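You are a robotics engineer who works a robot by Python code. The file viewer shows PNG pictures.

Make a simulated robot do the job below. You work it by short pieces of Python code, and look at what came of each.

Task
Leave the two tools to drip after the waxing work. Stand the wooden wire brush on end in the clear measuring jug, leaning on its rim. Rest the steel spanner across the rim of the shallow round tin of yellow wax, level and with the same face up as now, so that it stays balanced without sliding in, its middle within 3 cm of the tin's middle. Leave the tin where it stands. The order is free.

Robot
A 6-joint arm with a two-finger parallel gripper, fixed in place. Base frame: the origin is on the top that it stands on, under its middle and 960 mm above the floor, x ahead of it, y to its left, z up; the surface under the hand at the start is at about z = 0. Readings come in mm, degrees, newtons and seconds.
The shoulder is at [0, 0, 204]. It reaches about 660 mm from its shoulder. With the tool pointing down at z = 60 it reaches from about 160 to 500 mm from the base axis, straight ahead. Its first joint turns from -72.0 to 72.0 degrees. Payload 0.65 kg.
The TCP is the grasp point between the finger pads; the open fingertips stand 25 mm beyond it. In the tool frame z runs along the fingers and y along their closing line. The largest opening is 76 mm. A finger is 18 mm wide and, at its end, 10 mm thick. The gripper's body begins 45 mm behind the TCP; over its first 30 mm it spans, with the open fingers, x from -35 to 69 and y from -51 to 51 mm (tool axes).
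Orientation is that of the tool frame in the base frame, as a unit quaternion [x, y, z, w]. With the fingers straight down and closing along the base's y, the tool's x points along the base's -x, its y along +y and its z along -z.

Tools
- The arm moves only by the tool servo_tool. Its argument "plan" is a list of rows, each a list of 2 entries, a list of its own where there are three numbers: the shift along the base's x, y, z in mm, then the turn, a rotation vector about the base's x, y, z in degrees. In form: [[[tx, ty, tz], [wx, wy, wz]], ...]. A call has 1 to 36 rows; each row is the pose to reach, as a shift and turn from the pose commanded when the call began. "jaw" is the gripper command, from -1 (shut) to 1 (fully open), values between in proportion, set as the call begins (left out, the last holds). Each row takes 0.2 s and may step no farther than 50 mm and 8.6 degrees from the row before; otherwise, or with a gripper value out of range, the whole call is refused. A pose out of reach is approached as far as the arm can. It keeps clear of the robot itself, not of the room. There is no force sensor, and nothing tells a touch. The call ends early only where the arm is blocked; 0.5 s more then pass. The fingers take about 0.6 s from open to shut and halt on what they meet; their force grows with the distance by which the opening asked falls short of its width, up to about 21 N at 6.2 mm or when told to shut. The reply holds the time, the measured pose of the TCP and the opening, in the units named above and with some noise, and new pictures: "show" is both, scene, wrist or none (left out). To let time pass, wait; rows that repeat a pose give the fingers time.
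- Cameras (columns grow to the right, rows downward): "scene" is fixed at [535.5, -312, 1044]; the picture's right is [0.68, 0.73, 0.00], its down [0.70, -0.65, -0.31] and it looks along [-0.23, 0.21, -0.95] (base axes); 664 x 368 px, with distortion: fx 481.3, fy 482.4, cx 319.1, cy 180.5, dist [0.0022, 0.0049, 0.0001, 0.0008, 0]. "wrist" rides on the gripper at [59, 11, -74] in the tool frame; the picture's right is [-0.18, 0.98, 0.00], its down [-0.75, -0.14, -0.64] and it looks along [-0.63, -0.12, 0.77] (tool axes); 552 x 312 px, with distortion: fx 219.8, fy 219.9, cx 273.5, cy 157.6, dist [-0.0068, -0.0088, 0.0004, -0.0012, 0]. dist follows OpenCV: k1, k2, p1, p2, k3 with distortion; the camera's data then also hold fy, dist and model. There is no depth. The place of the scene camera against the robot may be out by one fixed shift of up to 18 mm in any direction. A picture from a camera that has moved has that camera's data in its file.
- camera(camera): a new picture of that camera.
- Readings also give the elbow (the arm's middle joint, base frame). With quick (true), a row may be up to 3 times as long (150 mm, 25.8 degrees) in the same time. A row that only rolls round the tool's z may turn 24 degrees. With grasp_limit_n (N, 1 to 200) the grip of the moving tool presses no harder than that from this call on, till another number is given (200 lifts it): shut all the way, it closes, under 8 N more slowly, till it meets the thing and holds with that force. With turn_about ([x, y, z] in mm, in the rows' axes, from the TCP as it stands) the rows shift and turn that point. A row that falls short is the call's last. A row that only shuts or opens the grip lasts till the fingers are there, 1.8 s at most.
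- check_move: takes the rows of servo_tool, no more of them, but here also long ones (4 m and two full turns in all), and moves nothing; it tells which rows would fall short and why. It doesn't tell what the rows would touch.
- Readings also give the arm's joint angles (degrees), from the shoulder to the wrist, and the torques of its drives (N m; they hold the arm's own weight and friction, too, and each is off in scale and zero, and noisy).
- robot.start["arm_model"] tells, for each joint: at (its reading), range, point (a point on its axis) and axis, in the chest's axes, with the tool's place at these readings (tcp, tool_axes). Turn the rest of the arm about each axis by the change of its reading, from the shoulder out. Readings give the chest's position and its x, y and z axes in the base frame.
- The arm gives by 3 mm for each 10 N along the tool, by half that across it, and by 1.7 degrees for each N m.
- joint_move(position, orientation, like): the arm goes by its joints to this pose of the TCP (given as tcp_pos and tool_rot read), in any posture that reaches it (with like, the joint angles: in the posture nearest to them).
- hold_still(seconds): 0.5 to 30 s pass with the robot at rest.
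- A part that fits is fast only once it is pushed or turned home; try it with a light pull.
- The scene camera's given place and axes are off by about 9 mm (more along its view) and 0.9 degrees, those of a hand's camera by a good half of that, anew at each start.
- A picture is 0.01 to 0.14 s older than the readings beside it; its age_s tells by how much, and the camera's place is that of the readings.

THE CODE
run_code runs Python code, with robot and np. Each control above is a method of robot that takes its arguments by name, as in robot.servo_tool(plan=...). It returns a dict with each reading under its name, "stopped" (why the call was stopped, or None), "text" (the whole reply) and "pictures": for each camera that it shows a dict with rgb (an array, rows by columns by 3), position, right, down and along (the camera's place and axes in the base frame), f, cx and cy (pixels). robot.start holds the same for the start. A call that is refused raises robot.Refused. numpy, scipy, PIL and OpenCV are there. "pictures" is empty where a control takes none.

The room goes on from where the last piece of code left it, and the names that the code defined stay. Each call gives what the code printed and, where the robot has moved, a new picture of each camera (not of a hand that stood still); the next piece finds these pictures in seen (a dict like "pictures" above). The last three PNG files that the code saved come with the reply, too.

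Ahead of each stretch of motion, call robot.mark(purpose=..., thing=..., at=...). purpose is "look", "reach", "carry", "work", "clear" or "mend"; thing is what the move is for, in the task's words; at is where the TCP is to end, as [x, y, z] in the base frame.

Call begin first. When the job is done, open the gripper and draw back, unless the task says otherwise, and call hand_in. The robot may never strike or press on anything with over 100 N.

Request:
begin()

```text
The code runs in /workdir/runs/start0.
time_s: 0.0
tcp_pos: [141.2, -204.6, 375.1]
tool_rot: [-0.001, 1.0, -0.002, 0.001]
width: 75.8
joint angles: [55.4, 0.8, 0.0, 46.8, 0.0, 89.8, -55.4]
joint torques: [-0.15, -3.41, -0.26, -3.17, -0.01, -0.03, 0.0]
elbow: [-1.9, -2.1, 404.2]
chest position: [0.3, 0.2, 203.5]
chest axes: [[1.0, 0.0, 0.0], [0.0, 1.0, 0.0], [0.0, 0.0, 1.0]]
at 0 s; pictures: scene, wrist
```

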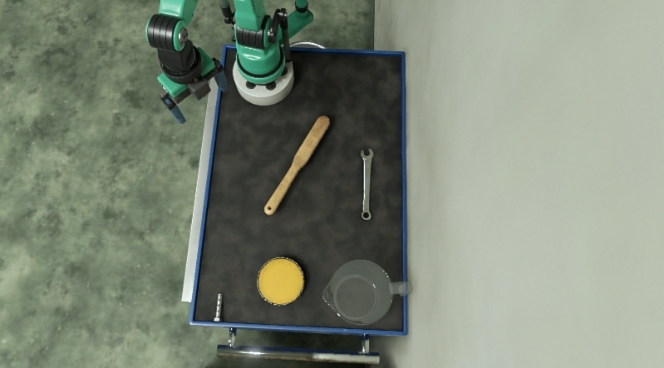

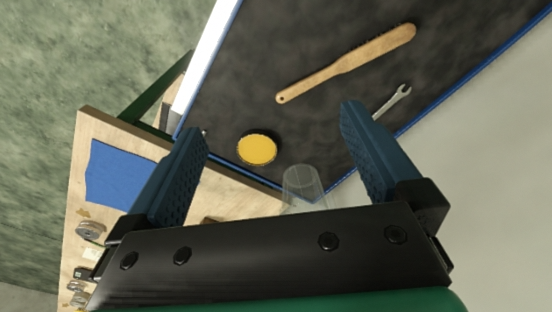

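```python
import numpy as np, cv2
from PIL import Image
S=robot.start
for k,v in S.items():
    if k not in('pictures','text'): print(k,v)
for n,p in S['pictures'].items():
    print(n,{k:v for k,v in p.items() if k!='rgb'})
def save(p,name,box=None,s=3):
    im=p['rgb'] if isinstance(p,dict) else p
    if box: im=im[box[1]:box[3],box[0]:box[2]]
    im=cv2.resize(im,None,fx=s,fy=s,interpolation=cv2.INTER_CUBIC)
    Image.fromarray(im).save(name)
save(S['pictures']['scene'],'a.png',(170,30,440,368),4)
save(S['pictures']['wrist'],'b.png',None,3)
```

```text
stopped None
time_s 0.0
tcp_pos [141.2, -204.6, 375.1]
tool_rot [-0.001, 1.0, -0.002, 0.001]
width 75.8
joint angles [55.4, 0.8, 0.0, 46.8, 0.0, 89.8, -55.4]
joint torques [-0.15, -3.41, -0.26, -3.17, -0.01, -0.03, 0.0]
elbow [-1.9, -2.1, 404.2]
chest position [0.3, 0.2, 203.5]
chest axes [[1.0, 0.0, 0.0], [0.0, 1.0, 0.0], [0.0, 0.0, 1.0]]
arm_model {'at': [55.4, 0.83, 0.0, 46.81, 0.02, 89.85, -55.41], 'range': [[-69.0, 69.0], [-52.0, 84.0], [0.0, 0.0], [28.0, 167.0], [-164.0, 164.0], [-115.0, 115.0], [-172.0, 172.0]], 'point': [[0.0, 0.0, -104.0], [0.0, 0.0, 0.0], [0.5, -0.7, 60.0], [1.6, -2.4, 200.0], [84.4, -122.4, 336.9], [141.2, -204.7, 336.9], [141.3, -204.8, 277.9]], 'axis': [[0.0, 0.0, -1.0], [0.0, 0.0, 0.0], [0.0, 0.0, 0.0], [0.0, 0.0, 0.0], [0.5678, -0.8232, 0.0], [0.8232, 0.5678, 0.0003], [0.0018, -0.002, -1.0]], 'slides': [False, False, False, False, False, False, False], 'tcp': [141.5, -205.1, 170.9], 'tool_axes': [[-1.0, -0.0001, -0.0018], [-0.0001, 1.0, -0.002], [0.0018, -0.002, -1.0]]}
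scene {'position': array([ 535.5, -312. , 1044. ]), 'right': array([0.6825, 0.7309, 0.    ]), 'down': array([ 0.6951, -0.6491, -0.3091]), 'along': array([-0.2259,  0.2109, -0.951 ]), 'f': 481.3, 'cx': 319.1, 'cy': 180.5, 'fy': 482.4, 'dist': array([0.0022, 0.0049, 0.0001, 0.0008, 0.    ]), 'model': 'radial', 'age_s': 0.066}
wrist {'position': array([  82.1, -194.5,  448.4]), 'right': array([ 1.853e-01,  9.827e-01, -8.000e-04]), 'down': array([ 0.7521, -0.1413,  0.6437]), 'along': array([ 0.6325, -0.1199, -0.7653]), 'f': 219.8, 'cx': 273.5, 'cy': 157.6, 'fy': 219.9, 'dist': array([-0.0068, -0.0088,  0.0004, -0.0012,  0.    ]), 'model': 'radial', 'age_s': 0.046}
at 0 s; pictures: a.png, b.png
```

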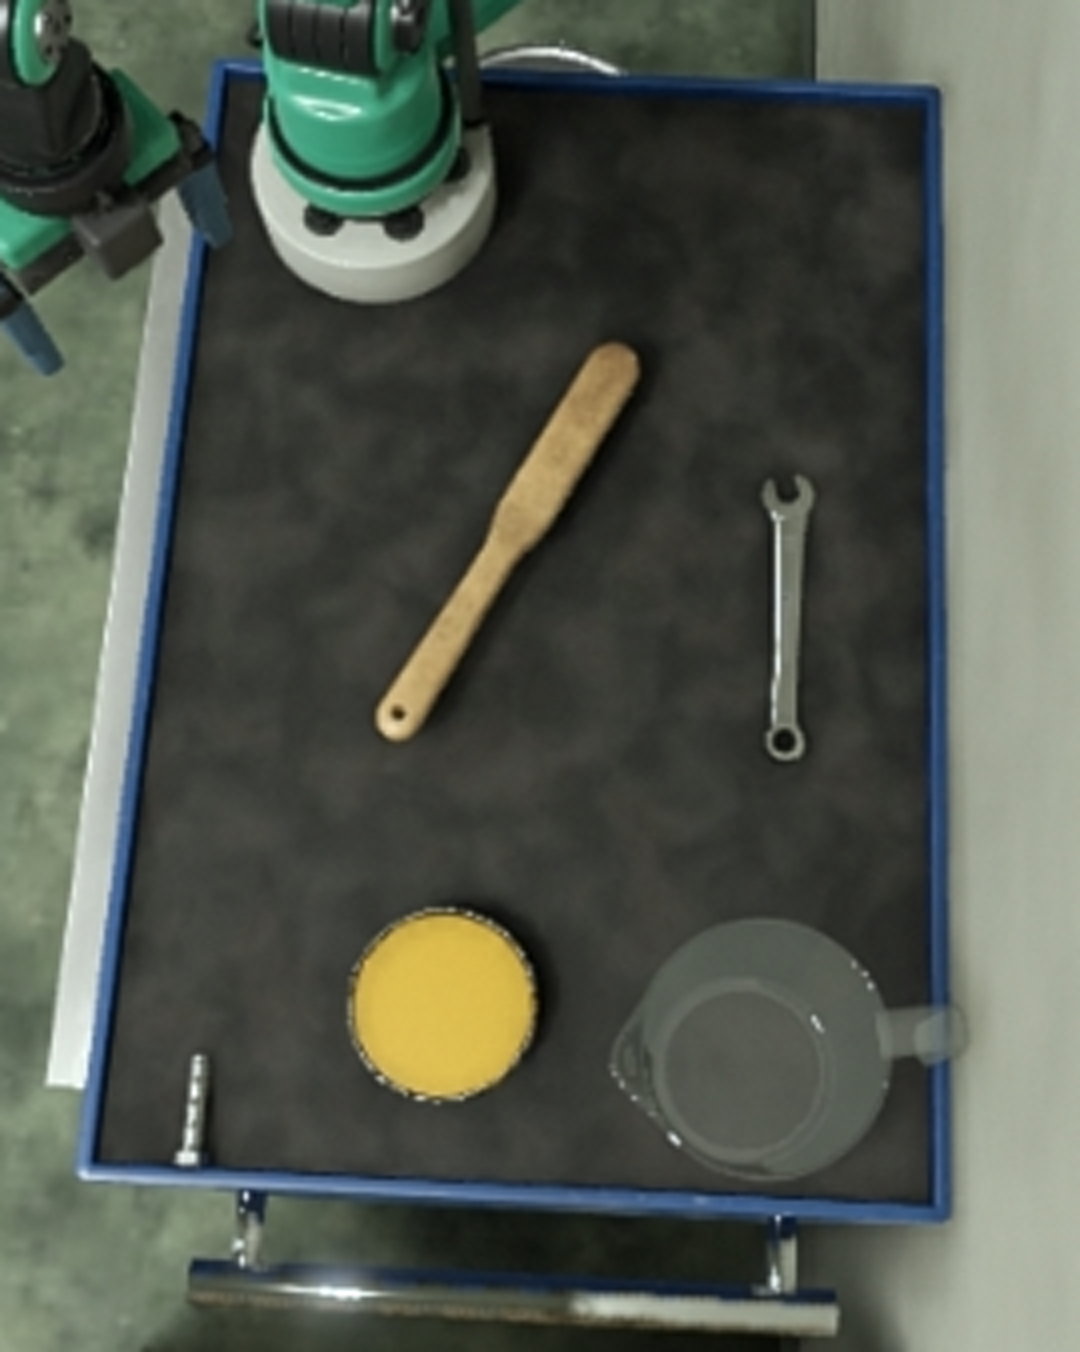

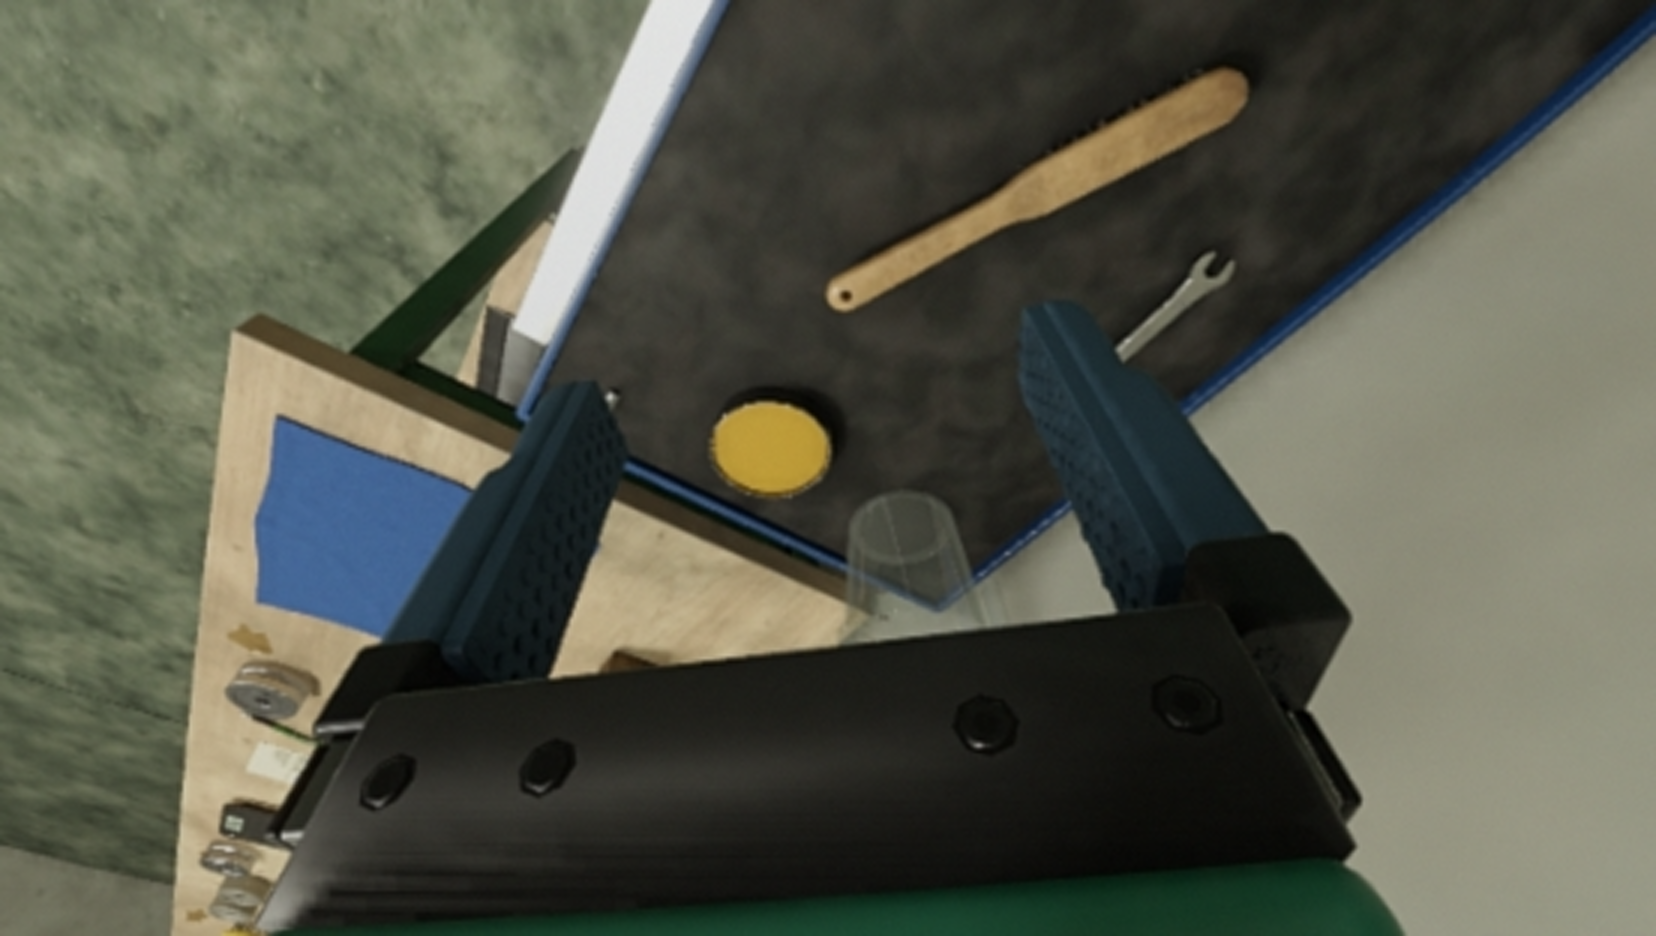

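```python
from scipy.spatial.transform import Rotation as Rot
def ray(p,uv):
    K=np.array([[p['f'],0,p['cx']],[0,p['fy'],p['cy']],[0,0,1]])
    q=cv2.undistortPoints(np.array([[uv]],float),K,np.array(p['dist']))[0,0]
    d=q[0]*np.array(p['right'])+q[1]*np.array(p['down'])+np.array(p['along'])
    return np.array(p['position'],float),d/np.linalg.norm(d)
def onz(p,uv,z):
    o,d=ray(p,uv); return o+d*(z-o[2])/d[2]
def proj(p,X):
    X=np.atleast_2d(X).astype(float)-p['position']
    c=np.stack([X@p['right'],X@p['down'],X@p['along']],1)
    K=np.array([[p['f'],0,p['cx']],[0,p['fy'],p['cy']],[0,0,1]])
    return cv2.projectPoints(c,np.zeros(3),np.zeros(3),K,np.array(p['dist']))[0][:,0]
def tri(*obs):
    A=np.zeros((3,3));b=np.zeros(3);rs=[]
    for p,uv in obs:
        o,d=ray(p,uv);M=np.eye(3)-np.outer(d,d);A+=M;b+=M@o;rs.append((o,M))
    X=np.linalg.solve(A,b)
    return X.round(1),[round(float(np.linalg.norm(M@(X-o))),1) for o,M in rs]
sc0=S['pictures']['scene'];w0=S['pictures']['wrist']
def a(x,y): return (170+(x+.5)/4-.5,30+(y+.5)/4-.5)
def b(x,y): return ((x+.5)/3-.5,(y+.5)/3-.5)
print('hole',tri((sc0,a(398,713)),(w0,b(846,296))))
print('brush tip',tri((sc0,a(625,347)),(w0,b(1246,83))))
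print('spanner jaw',tri((sc0,a(788,500)),(w0,b(1207,274))))
print('tin',tri((sc0,a(444,1005)),(w0,b(772,449))))
print('jug bottom',tri((sc0,a(741,1070)),(w0,b(901,527))))
print('cart corner',tri((sc0,a(944,1213)),(w0,b(940,606))))
print('cart corner',tri((sc0,a(85,1172)),(w0,b(522,415))))
for n,q,z in [('hole',(398,713),20),('btip',(625,347),30),('hend',(387,737),20),('sp ring',(785,742),3),('sp jaw',(788,500),3),('sp jaw tip',(788,476),3),('tin',(444,1005),25),('jugb',(741,1070),0),('jugrim',(766,1048),130),('base',(372,180),40)]:
    print(n,onz(sc0,a(*q),z).round(1))
save(sc0,'a.png',(310,245,425,340),10)
save(w0,'b.png',(220,110,360,230),8)
save(w0,'c.png',(260,10,430,130),8)
```

```text
hole (array([ 269.9, -212.3,   45.3]), [1.6, 1.6])
brush tip (array([191.8,  29. ,  28.3]), [2.2, 2.2])
spanner jaw (array([318.3,  39.4,   4.6]), [2.1, 2.1])
tin (array([ 399. , -295. ,   24.8]), [0.5, 0.5])
jug bottom (array([ 528.1, -202.3,    3.7]), [0.1, 0.1])
cart corner (array([ 650.5, -175.3,    5.4]), [0.7, 0.7])
cart corner (array([ 335. , -485. ,   16.3]), [0.4, 0.4])
hole [ 263.4 -208.2   20. ]
btip [191.5  30.6  30. ]
hend [ 269.5 -221.5   20. ]
sp ring [418.1 -60.3   3. ]
sp jaw [317.4  42.1   3. ]
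sp jaw tip [306.8  52.6   3. ]
tin [ 399.1 -294.5   25. ]
jugb [ 528.1 -201.8    0. ]
jugrim [ 529.9 -200.1  130. ]
base [14.2 -7.8 40. ]
at 0 s; pictures: a.png, b.png, c.png
```

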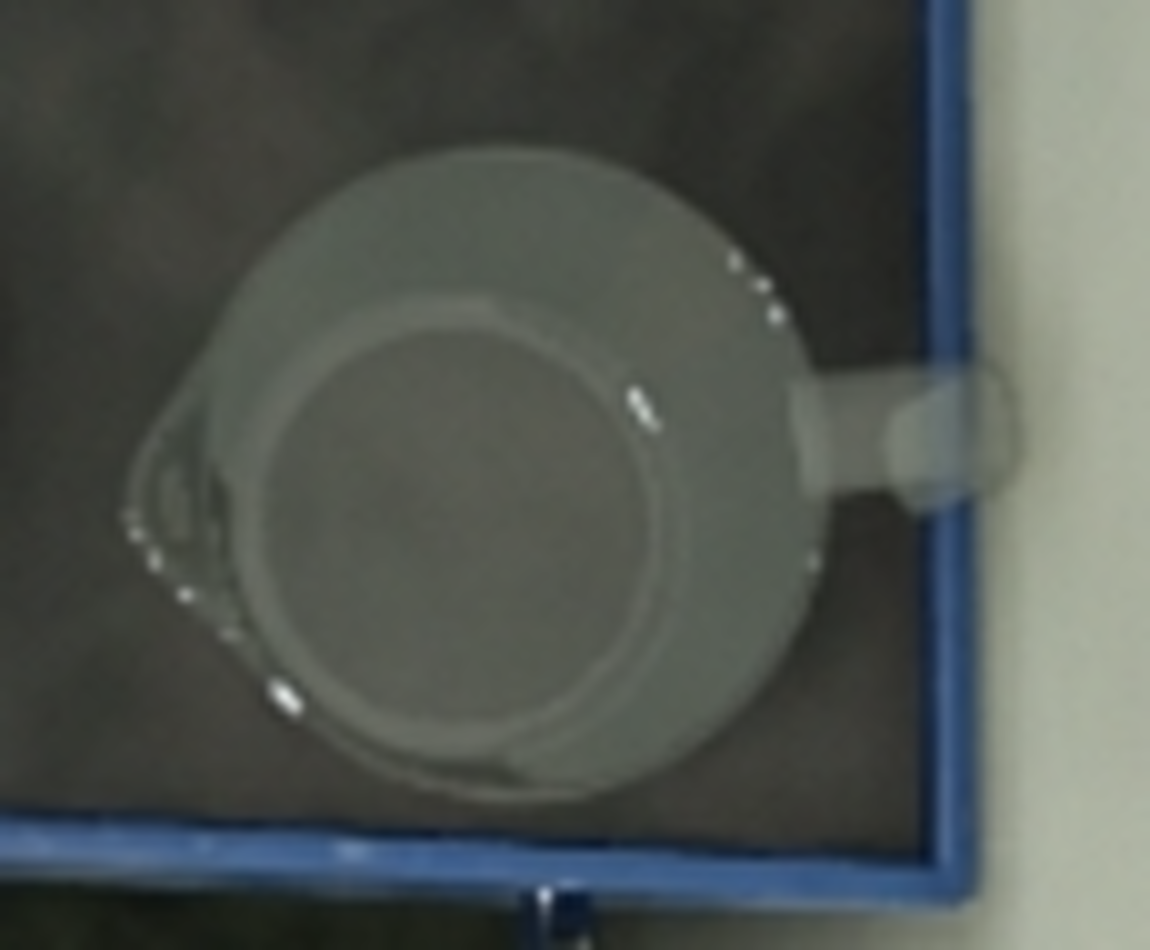

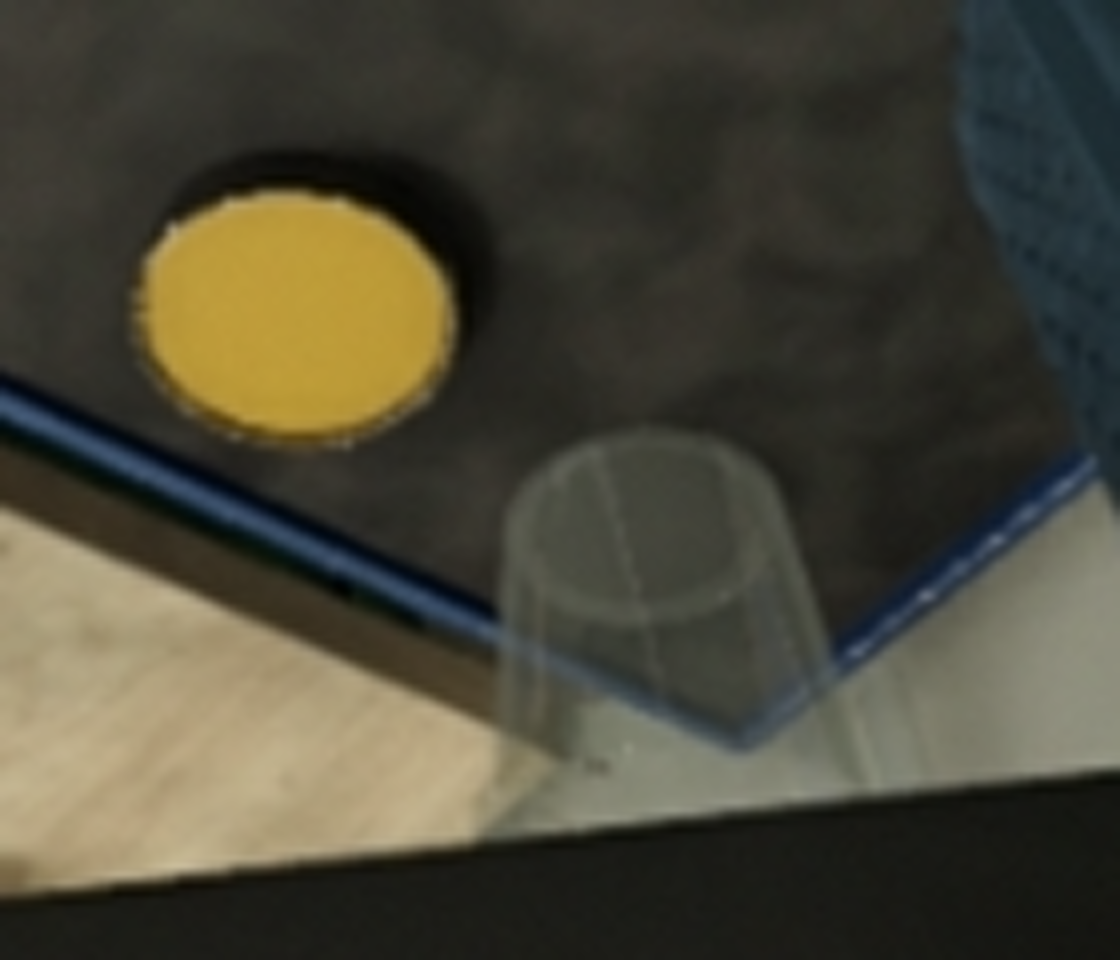

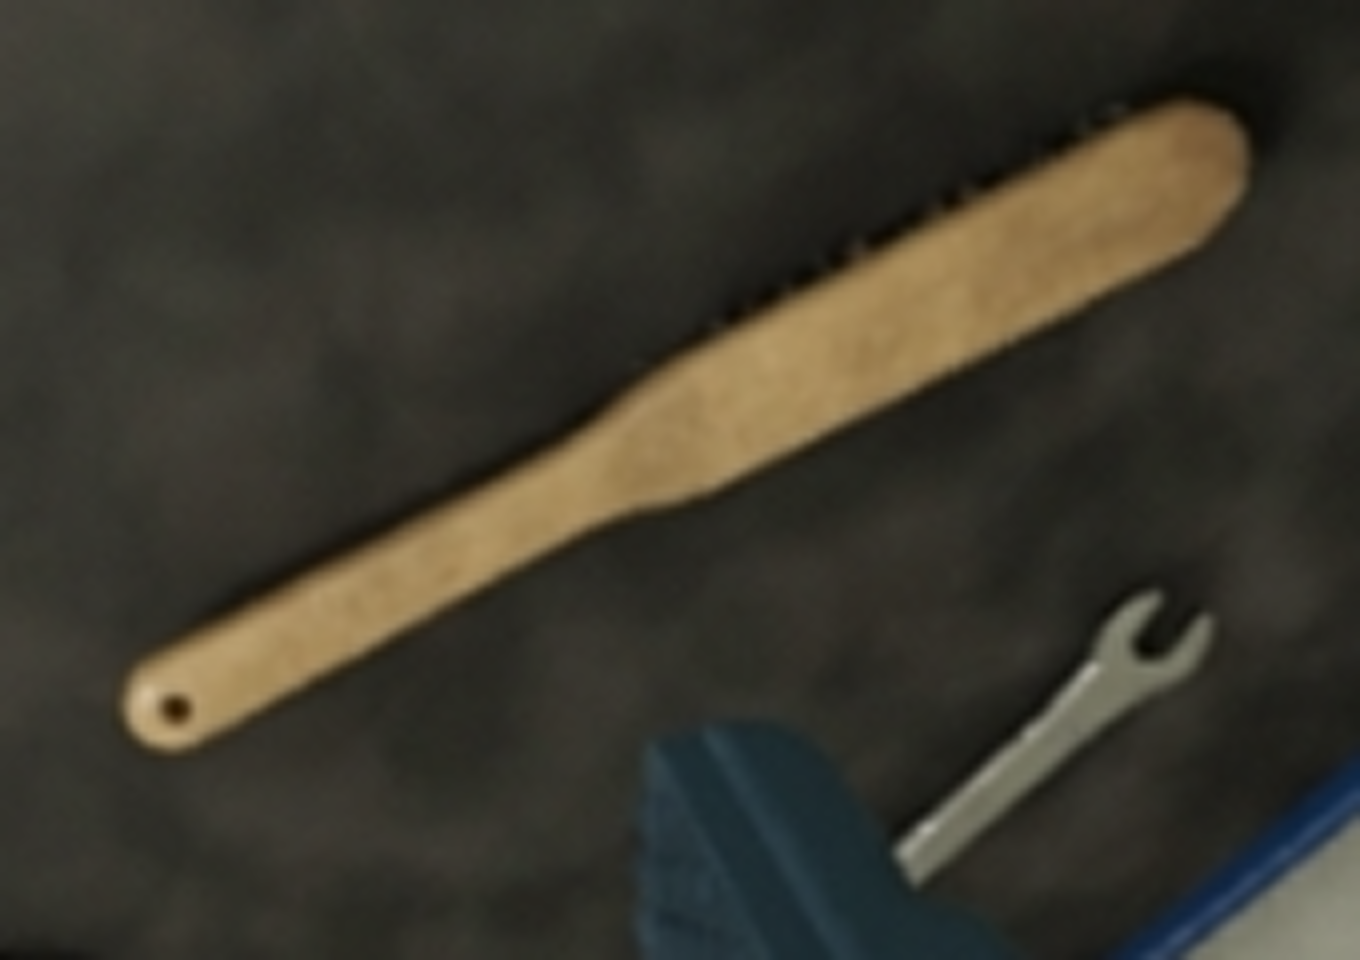

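```python
from scipy.spatial.transform import Slerp
def avg(cam,n=6):
    ps=[robot.camera(camera=cam)['pictures'][cam] for _ in range(n)]
    p=dict(ps[-1]);p['rgb']=np.mean([q['rgb'].astype(float) for q in ps],0).round().astype(np.uint8)
    for k in('position','right','down','along'): p[k]=np.mean([q[k] for q in ps],0)
    return p
R0=Rot.from_quat([0,1,0,0])
cmdP=np.array([141.3,-204.8,374.8]);cmdR=R0
def ori(yaw,pitch=0,roll=0):
    # yaw: heading of -tool x; pitch: tool z swings from straight down toward that heading
    return Rot.from_euler('z',yaw,degrees=True)*Rot.from_euler('y',-pitch,degrees=True)*R0*Rot.from_euler('z',roll,degrees=True)
def row(P,R): return [list(map(float,np.array(P)-cmdP)),list(map(float,(R*cmdR.inv()).as_rotvec(degrees=True)))]
def chk(*poses):
    r=robot.check_move(plan=[row(P,R) for P,R in poses]);return r['text']
print(chk(([365,-6,120],ori(-45.5)),([365,-6,26],ori(-45.5)),([399,-295,90],ori(-45.5)),([399,-295,55],ori(-45.5))))
print(chk(([365,-6,120],ori(-45.5,10)),([365,-6,26],ori(-45.5,10)),([399,-295,90],ori(-45.5,10)),([399,-295,55],ori(-45.5,10))))
sc0a=avg('scene');w0a=avg('wrist')
save(sc0a,'a.png',(345,140,390,230),12)
save(sc0a,'b.png',(245,245,320,315),12)
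```

```text
every row is in reach
every row is in reach
at 0 s; pictures: scene, wrist, a.png, b.png
```

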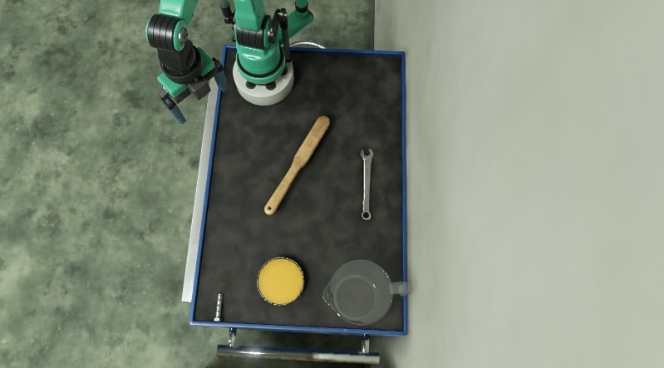

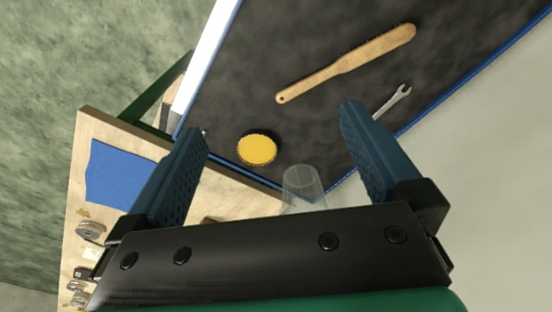

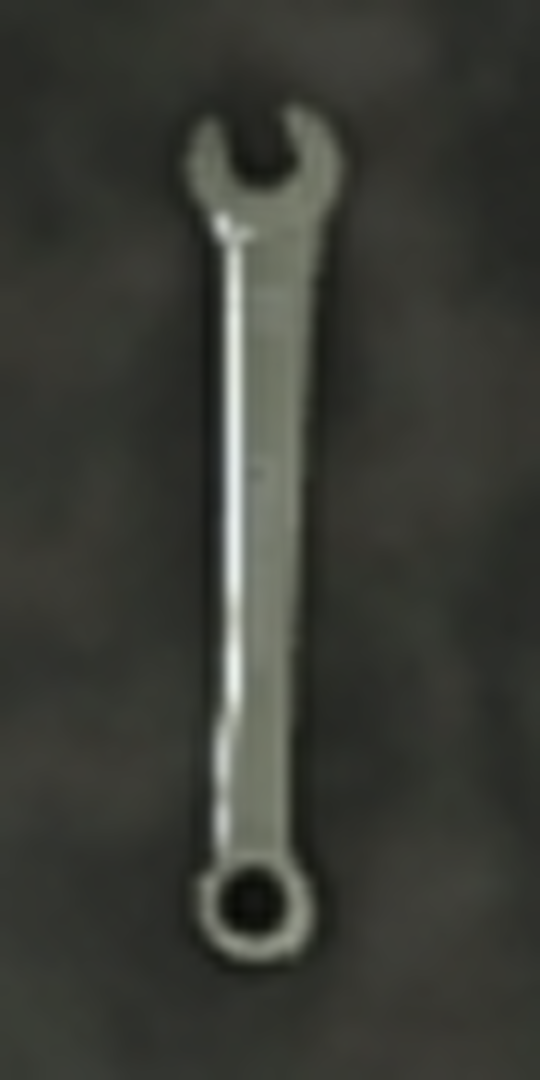

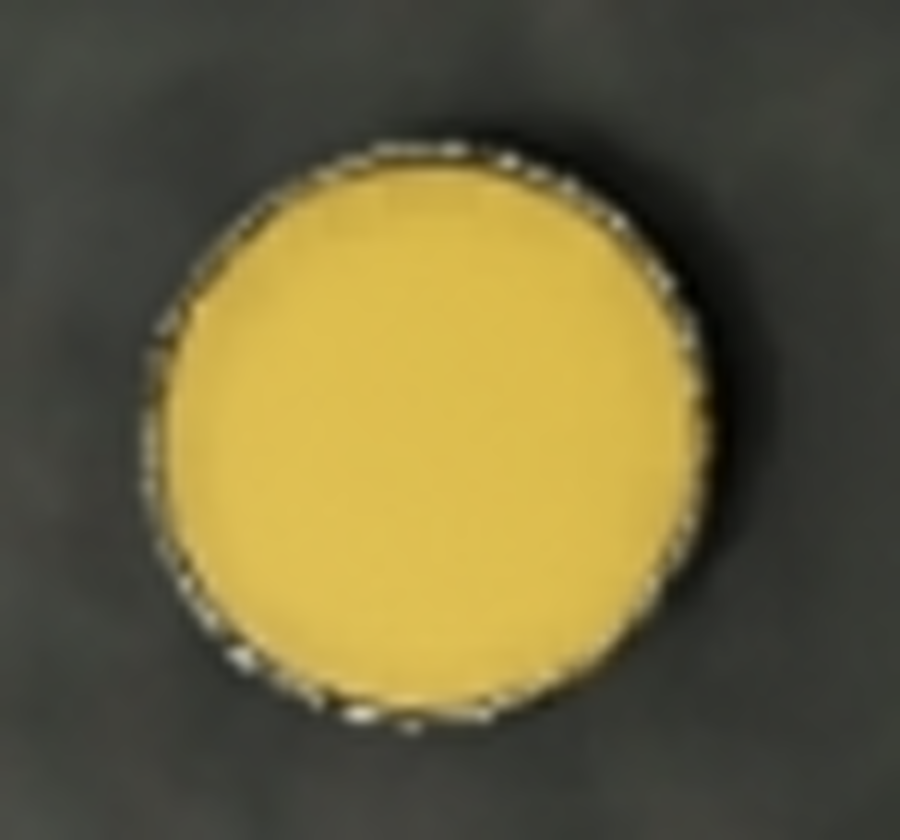

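```python
W1=onz(sc0,(374.5,5),-960);W2=onz(sc0,(374,45),-960);W3=onz(sc0,(380,365),-960)
nW=np.array([0.70,0.714,0]);print('wall',W1,W2,W3,W1@nW,W2@nW,W3@nW,'spanner',np.array([365,-6,0])@nW,'edge',np.array([650,-175,0])@nW)
from scipy.interpolate import PchipInterpolator, CubicSpline
def jw(mm): return mm/38-1
def path(wps,v=40,w=7.0,nmin=2,ease=True):
    Ps=[cmdP]+[np.array(p,float) for p,_ in wps];Rs=[cmdR]+[r for _,r in wps]
    d=[max(np.linalg.norm(Ps[i+1]-Ps[i])/v,np.degrees((Rs[i+1]*Rs[i].inv()).magnitude())/w,1e-3) for i in range(len(wps))]
    s=np.r_[0,np.cumsum(d)]
    fp=PchipInterpolator(s,np.array(Ps)) if len(wps)>1 else (lambda t:Ps[0]+(Ps[1]-Ps[0])*t/s[-1])
    fr=Slerp(s,Rot.concatenate(Rs))
    n=max(nmin,int(np.ceil(s[-1]))+(2 if ease else 0))
    while True:
        vel=np.ones(n)
        if ease and n>=4: vel[0]=.45;vel[-1]=.3;vel[1]=.85;vel[-2]=.7
        t=np.minimum(np.cumsum(vel)/vel.sum()*s[-1],s[-1])
        out=[(np.array(fp(x)),fr(x)) for x in t]
        pp=[(cmdP,cmdR)]+out
        if all(np.linalg.norm(pp[i+1][0]-pp[i][0])<49 and np.degrees((pp[i+1][1]*pp[i][1].inv()).magnitude())<8.5 for i in range(n)): return out
        n+=1
log=[]
def run(poses,**kw):
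    global cmdP,cmdR,last
    r=robot.servo_tool(plan=[row(P,R) for P,R in poses],**kw)
    cmdP,cmdR=np.array(poses[-1][0],float),poses[-1][1];last=r
    print('t',r['time_s'],'stopped',r['stopped'],'tcp',r['tcp_pos'],'err',(np.array(r['tcp_pos'])-cmdP).round(1),'rot err',(Rot.from_quat(r['tool_rot'])*cmdR.inv()).as_rotvec(degrees=True).round(2),'w',r['width'],'\n q',r['joint angles'],'tq',r['joint torques'])
    log.append(r);return r
def go(wps,v=40,w=7.0,nmin=2,ease=True,**kw): return run(path(wps,v,w,nmin,ease),**kw)
robot.mark(purpose='reach',thing='steel spanner',at=[364,-5,26])
go([([358,0,105],ori(-45.5))],jaw=jw(44))
w1=avg('wrist');sc1=avg('scene')
save(w1,'a.png',None,3)
```

```text
wall [-420.89788461  956.75686351 -960.        ] [-260.59255458  792.83215419 -960.        ] [ 771.56551069 -208.60515615 -960.        ] 388.4958813246211 383.66736988631783 391.15177599210585 spanner 251.21599999999998 edge 330.04999999999995
t 3.1 stopped None tcp [356.9, 0.2, 103.6] err [-1.1  0.2 -1.4] rot err [-0.04 -0.11 -0.04] w 44.1 
 q [0.1, 27.4, 0.0, 123.9, 0.0, 90.0, 45.4] tq [-0.52, -5.95, -0.27, -3.74, -0.07, 0.04, 0.03]
at 3 s; pictures: scene, wrist, a.png
```

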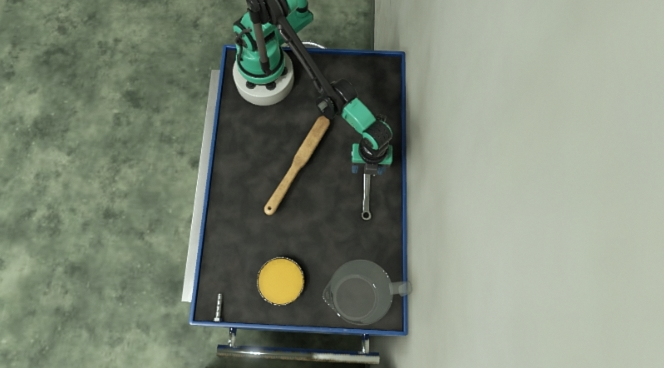

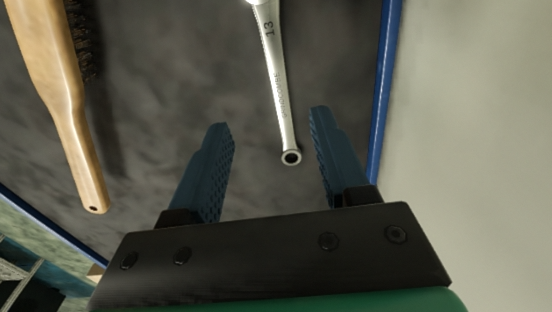

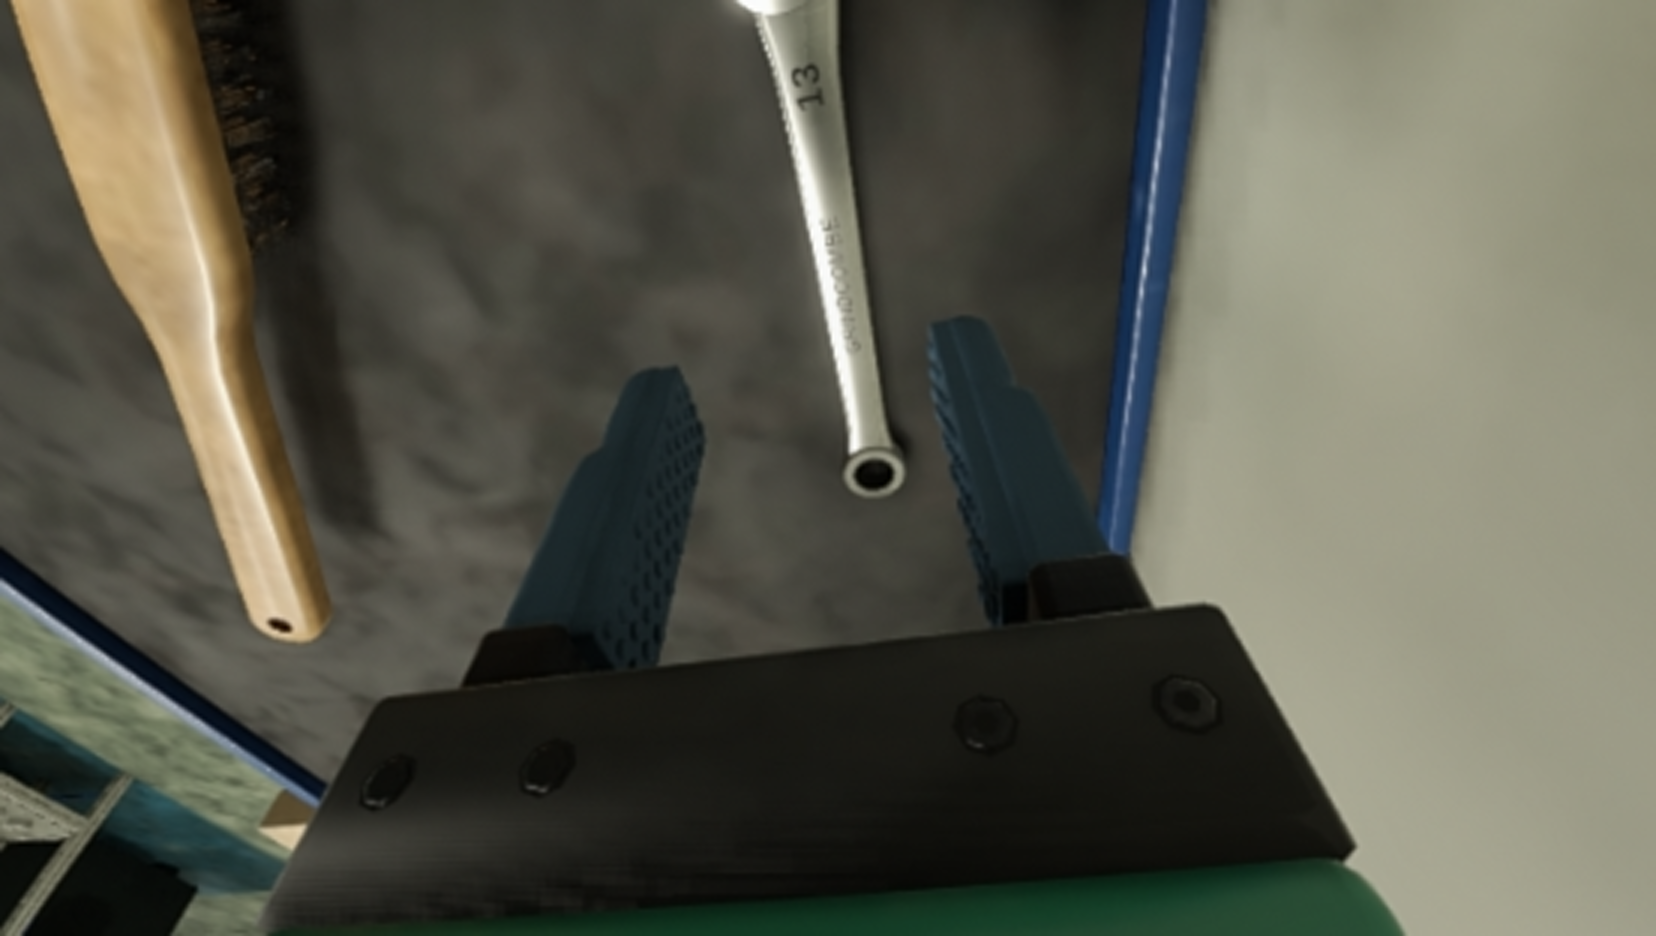

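```python
print({k:v for k,v in w1.items() if k!='rgb'})
print('hole',tri((w1,b(279,625)),(w0,b(846,296))),tri((w1,b(279,625)),(sc0,a(398,713))))
print('ring',tri((w1,b(874,472)),(sc0,a(785,742))))
for z in (3,6,9): print('ring',z,onz(w1,b(874,472),z).round(1))
for l,r in [((757,20),(838,20)),((777,100),(842,100)),((800,200),(855,200)),((822,300),(869,300)),((843,400),(883,400))]:
    L,R_=onz(w1,b(*l),3),onz(w1,b(*r),3);print(((L+R_)/2).round(1),np.linalg.norm(L-R_).round(1))
def toolpts(r,pts):
    return np.array(r['tcp_pos'])+Rot.from_quat(r['tool_rot']).apply(pts)
def overlay(p,pts,name,box,s,lines=()):
    im=p['rgb'][box[1]:box[3],box[0]:box[2]];im=cv2.resize(im,None,fx=s,fy=s,interpolation=cv2.INTER_CUBIC).copy()
    f=lambda X:((proj(p,X)-np.array(box[:2])+.5)*s-.5)
    if len(pts):
        for u in f(pts): cv2.circle(im,tuple(int(round(x)) for x in u),3,(255,0,0),-1)
    for L in lines:
        cv2.polylines(im,[f(L).round().astype(np.int32)],False,(255,0,255),1)
    Image.fromarray(im).save(name)
pts=[[x,y,z] for x in(-9,9) for y in(-22,22) for z in (25,0,-25)]+[[x,y,25] for x in(9,) for y in(-32,32)]
w1g=dict(w1);w1g['rgb']=(255*(w1['rgb']/255)**.6).astype(np.uint8)
overlay(w1g,toolpts(last,pts),'a.png',(150,80,400,240),6)
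save(w1,'b.png',(230,0,330,180),7)
save(sc1,'c.png',(330,110,410,230),10)
```

```text
{'position': array([325.3,  48.4, 177.9]), 'right': array([8.310e-01, 5.564e-01, 7.000e-04]), 'down': array([ 0.4254, -0.6361,  0.6437]), 'along': array([ 0.3586, -0.5346, -0.7653]), 'f': 219.8, 'cx': 273.5, 'cy': 157.6, 'fy': 219.9, 'dist': array([-0.0068, -0.0088,  0.0004, -0.0012,  0.    ]), 'model': 'radial', 'age_s': 0.048}
hole (array([ 272.8, -214. ,   36.5]), [0.8, 0.8]) (array([ 270.7, -210.3,   38.6]), [2.2, 2.2])
ring (array([419.1, -60.8,   7. ]), [0.7, 0.7])
ring 3 [421.9 -63.    3. ]
ring 6 [420.2 -61.1   6. ]
ring 9 [418.6 -59.2   9. ]
[330.2  31.9   3. ] 17.8
[341.   20.2   3. ] 15.3
[357.4   3.6   3. ] 14.1
[377.1 -16.4   3. ] 13.3
[401.2 -41.1   3. ] 12.7
at 3 s; pictures: a.png, b.png, c.png
```

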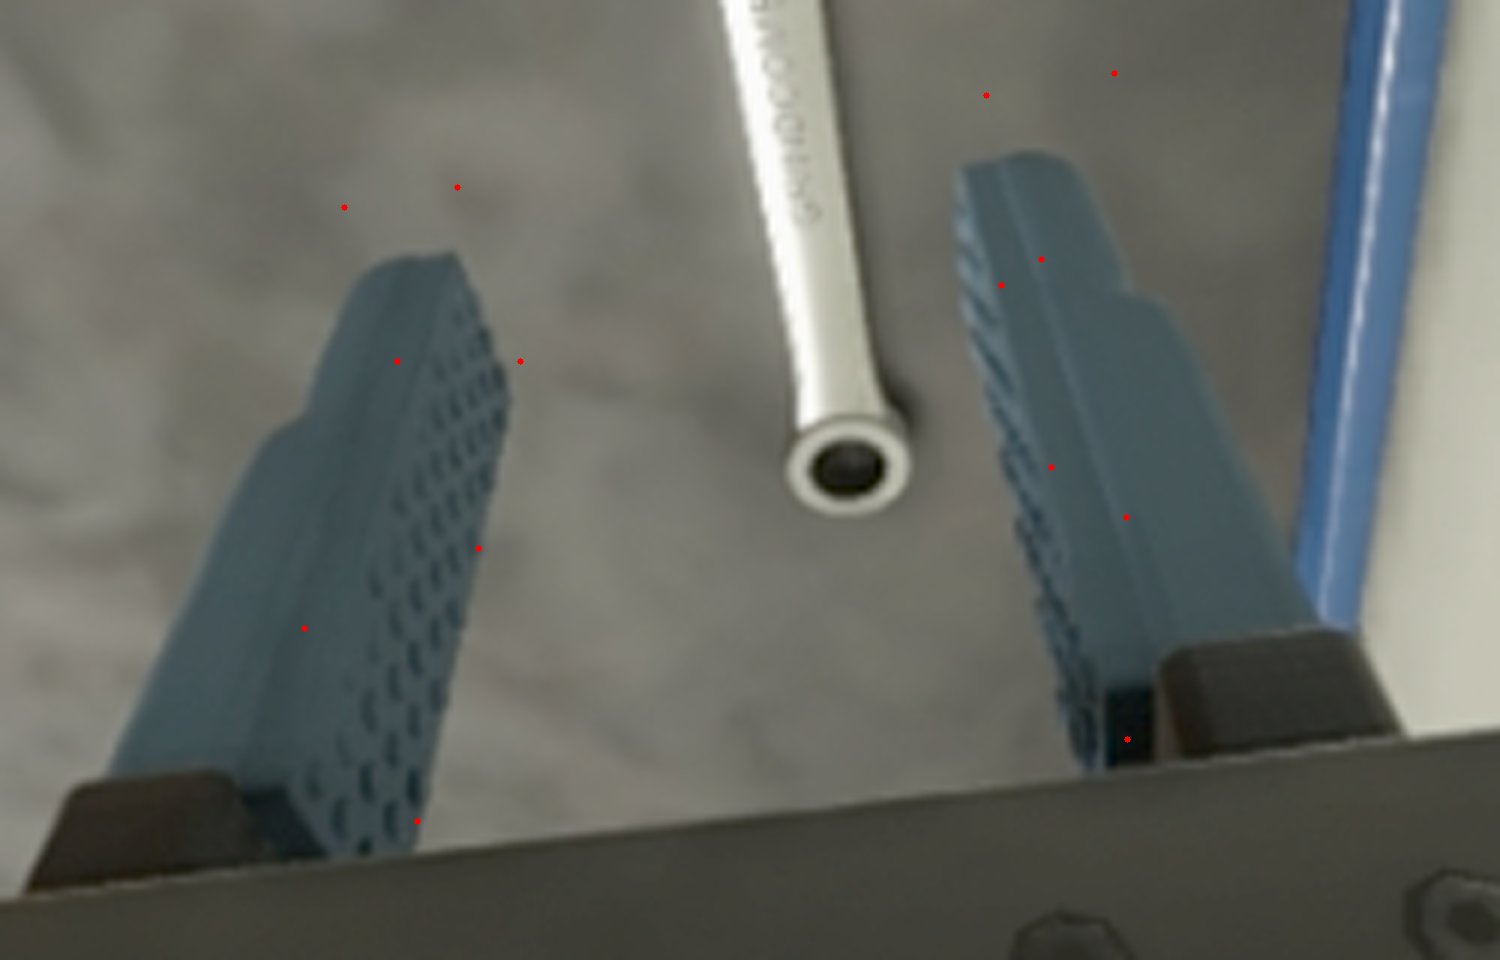

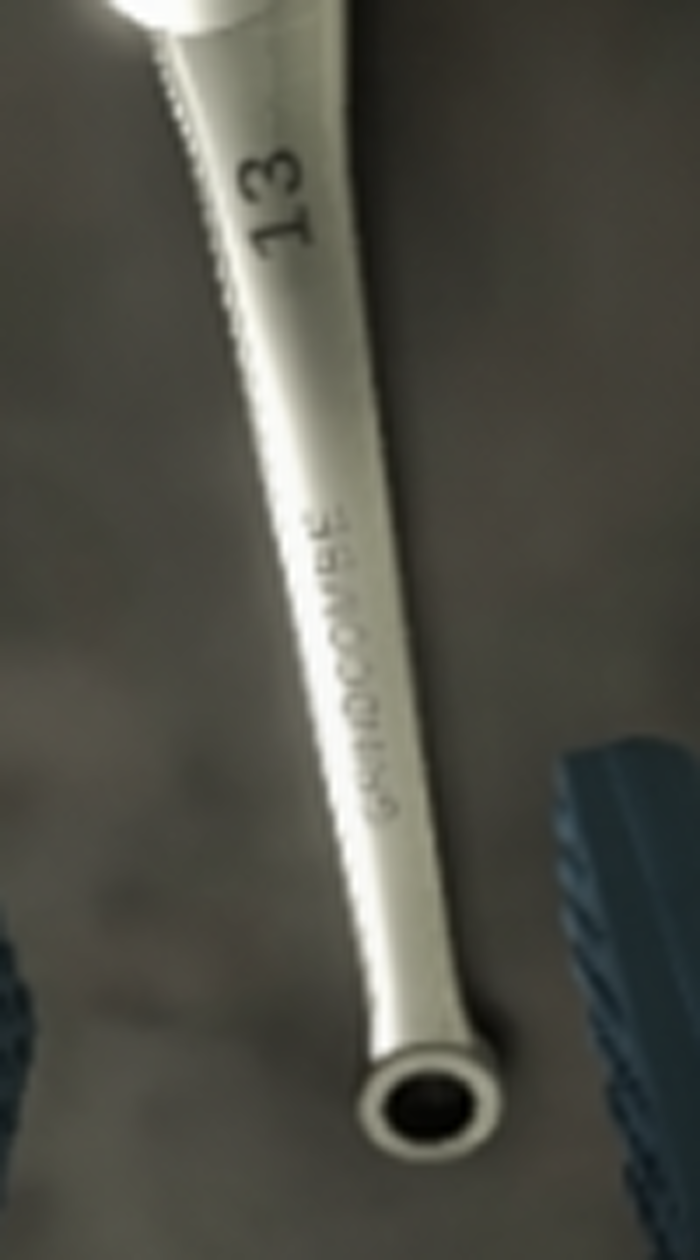

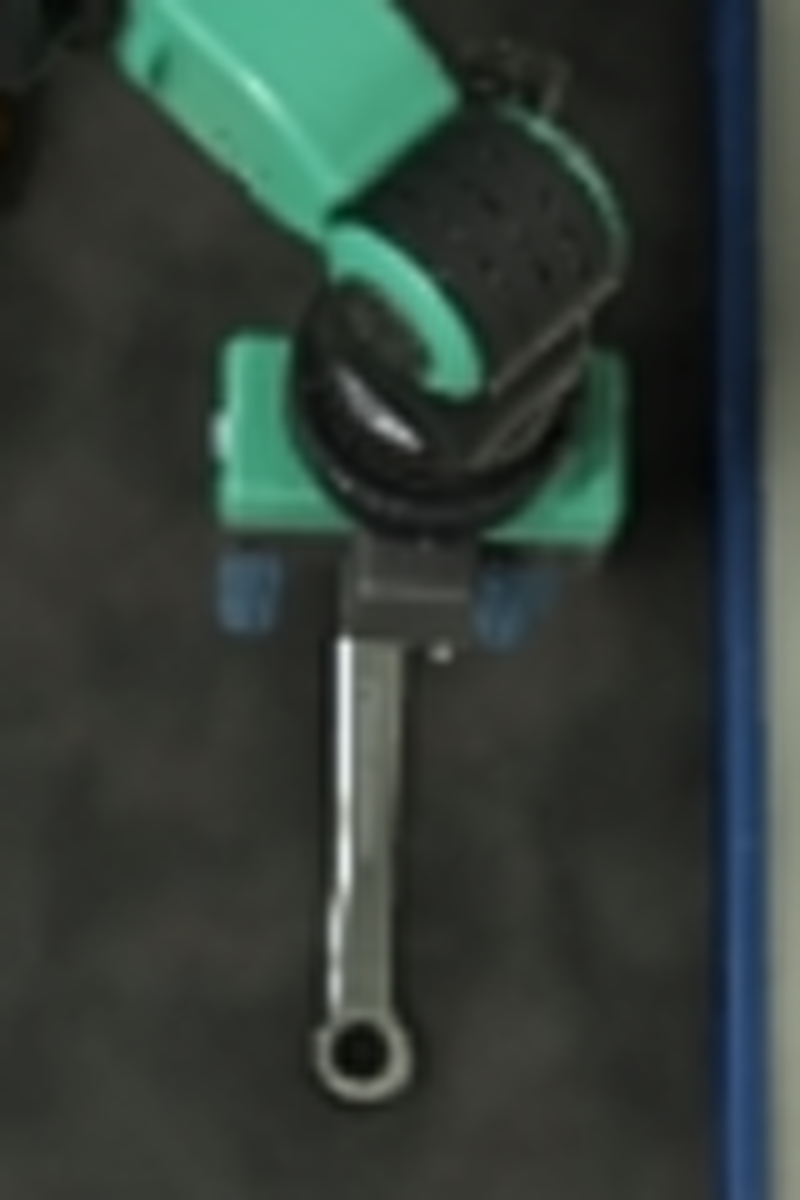

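```python
def gam(p,g=.6):
    q=dict(p);q['rgb']=(255*(p['rgb']/255)**g).astype(np.uint8);return q
def grid(p,name,box,s,step=5):
    im=p['rgb'][box[1]:box[3],box[0]:box[2]];im=cv2.resize(im,None,fx=s,fy=s,interpolation=cv2.INTER_CUBIC).copy()
    Image.fromarray(im).save(name)
save(gam(w0a),'a.png',(150,80,400,240),6)
# nominal camera in the tool frame
def camtool(p,r):
    R=Rot.from_quat(r['tool_rot']);q=dict(p)
    q['position']=R.inv().apply(p['position']-np.array(r['tcp_pos']))
    for k in('right','down','along'): q[k]=R.inv().apply(p[k])
    return q
ct=camtool(w1,last);print({k:ct[k] for k in('position','right','down','along')})
def ony(p,uv,y):
    o,d=ray(p,uv);return o+d*(y-o[1])/d[1]
def c6(x,y): return (150+(x+.5)/6-.5,80+(y+.5)/6-.5)
def pair(l,r,w):
    o,dl=ray(ct,l);_,dr=ray(ct,r)
    t=np.linalg.lstsq(np.stack([-dl,dr],1),np.array([0,w,0]),rcond=None)[0]
    return (o+dl*t[0]).round(1),(o+dr*t[1]).round(1)
print(pair(c6(455,253),c6(961,166),44.1))
print(pair(b(597,382),b(1025,308),76))
# top-down rectified mat
def rect(p,z,x0=150,x1=560,y0=-380,y1=120,s=2):
    xs=np.arange(x0,x1,1/s);ys=np.arange(y0,y1,1/s)
    X,Y=np.meshgrid(xs,ys);P=np.stack([X.ravel(),Y.ravel(),np.full(X.size,z)],1)
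    uv=proj(p,P).astype(np.float32).reshape(X.shape+(2,))
    return cv2.remap(p['rgb'],uv[...,0],uv[...,1],cv2.INTER_CUBIC)
Image.fromarray(np.hstack([rect(gam(q),0,s=1.4) for q in(sc0a,w0a,w1)])).save('b.png')
```

```text
{'position': array([ 56.39801691,  11.26373911, -74.39544253]), 'right': array([-1.84926605e-01,  9.82824725e-01,  4.01872673e-04]), 'down': array([-0.75314929, -0.14141608, -0.64242175]), 'along': array([-0.63131909, -0.11909166,  0.76637366])}
(array([  2.5, -24.5,  25.8]), array([ 2.7, 19.6, 25.9]))
(array([  1.2, -40.4,  27.6]), array([ 1.5, 35.6, 27.8]))
at 3 s; pictures: a.png, b.png
```

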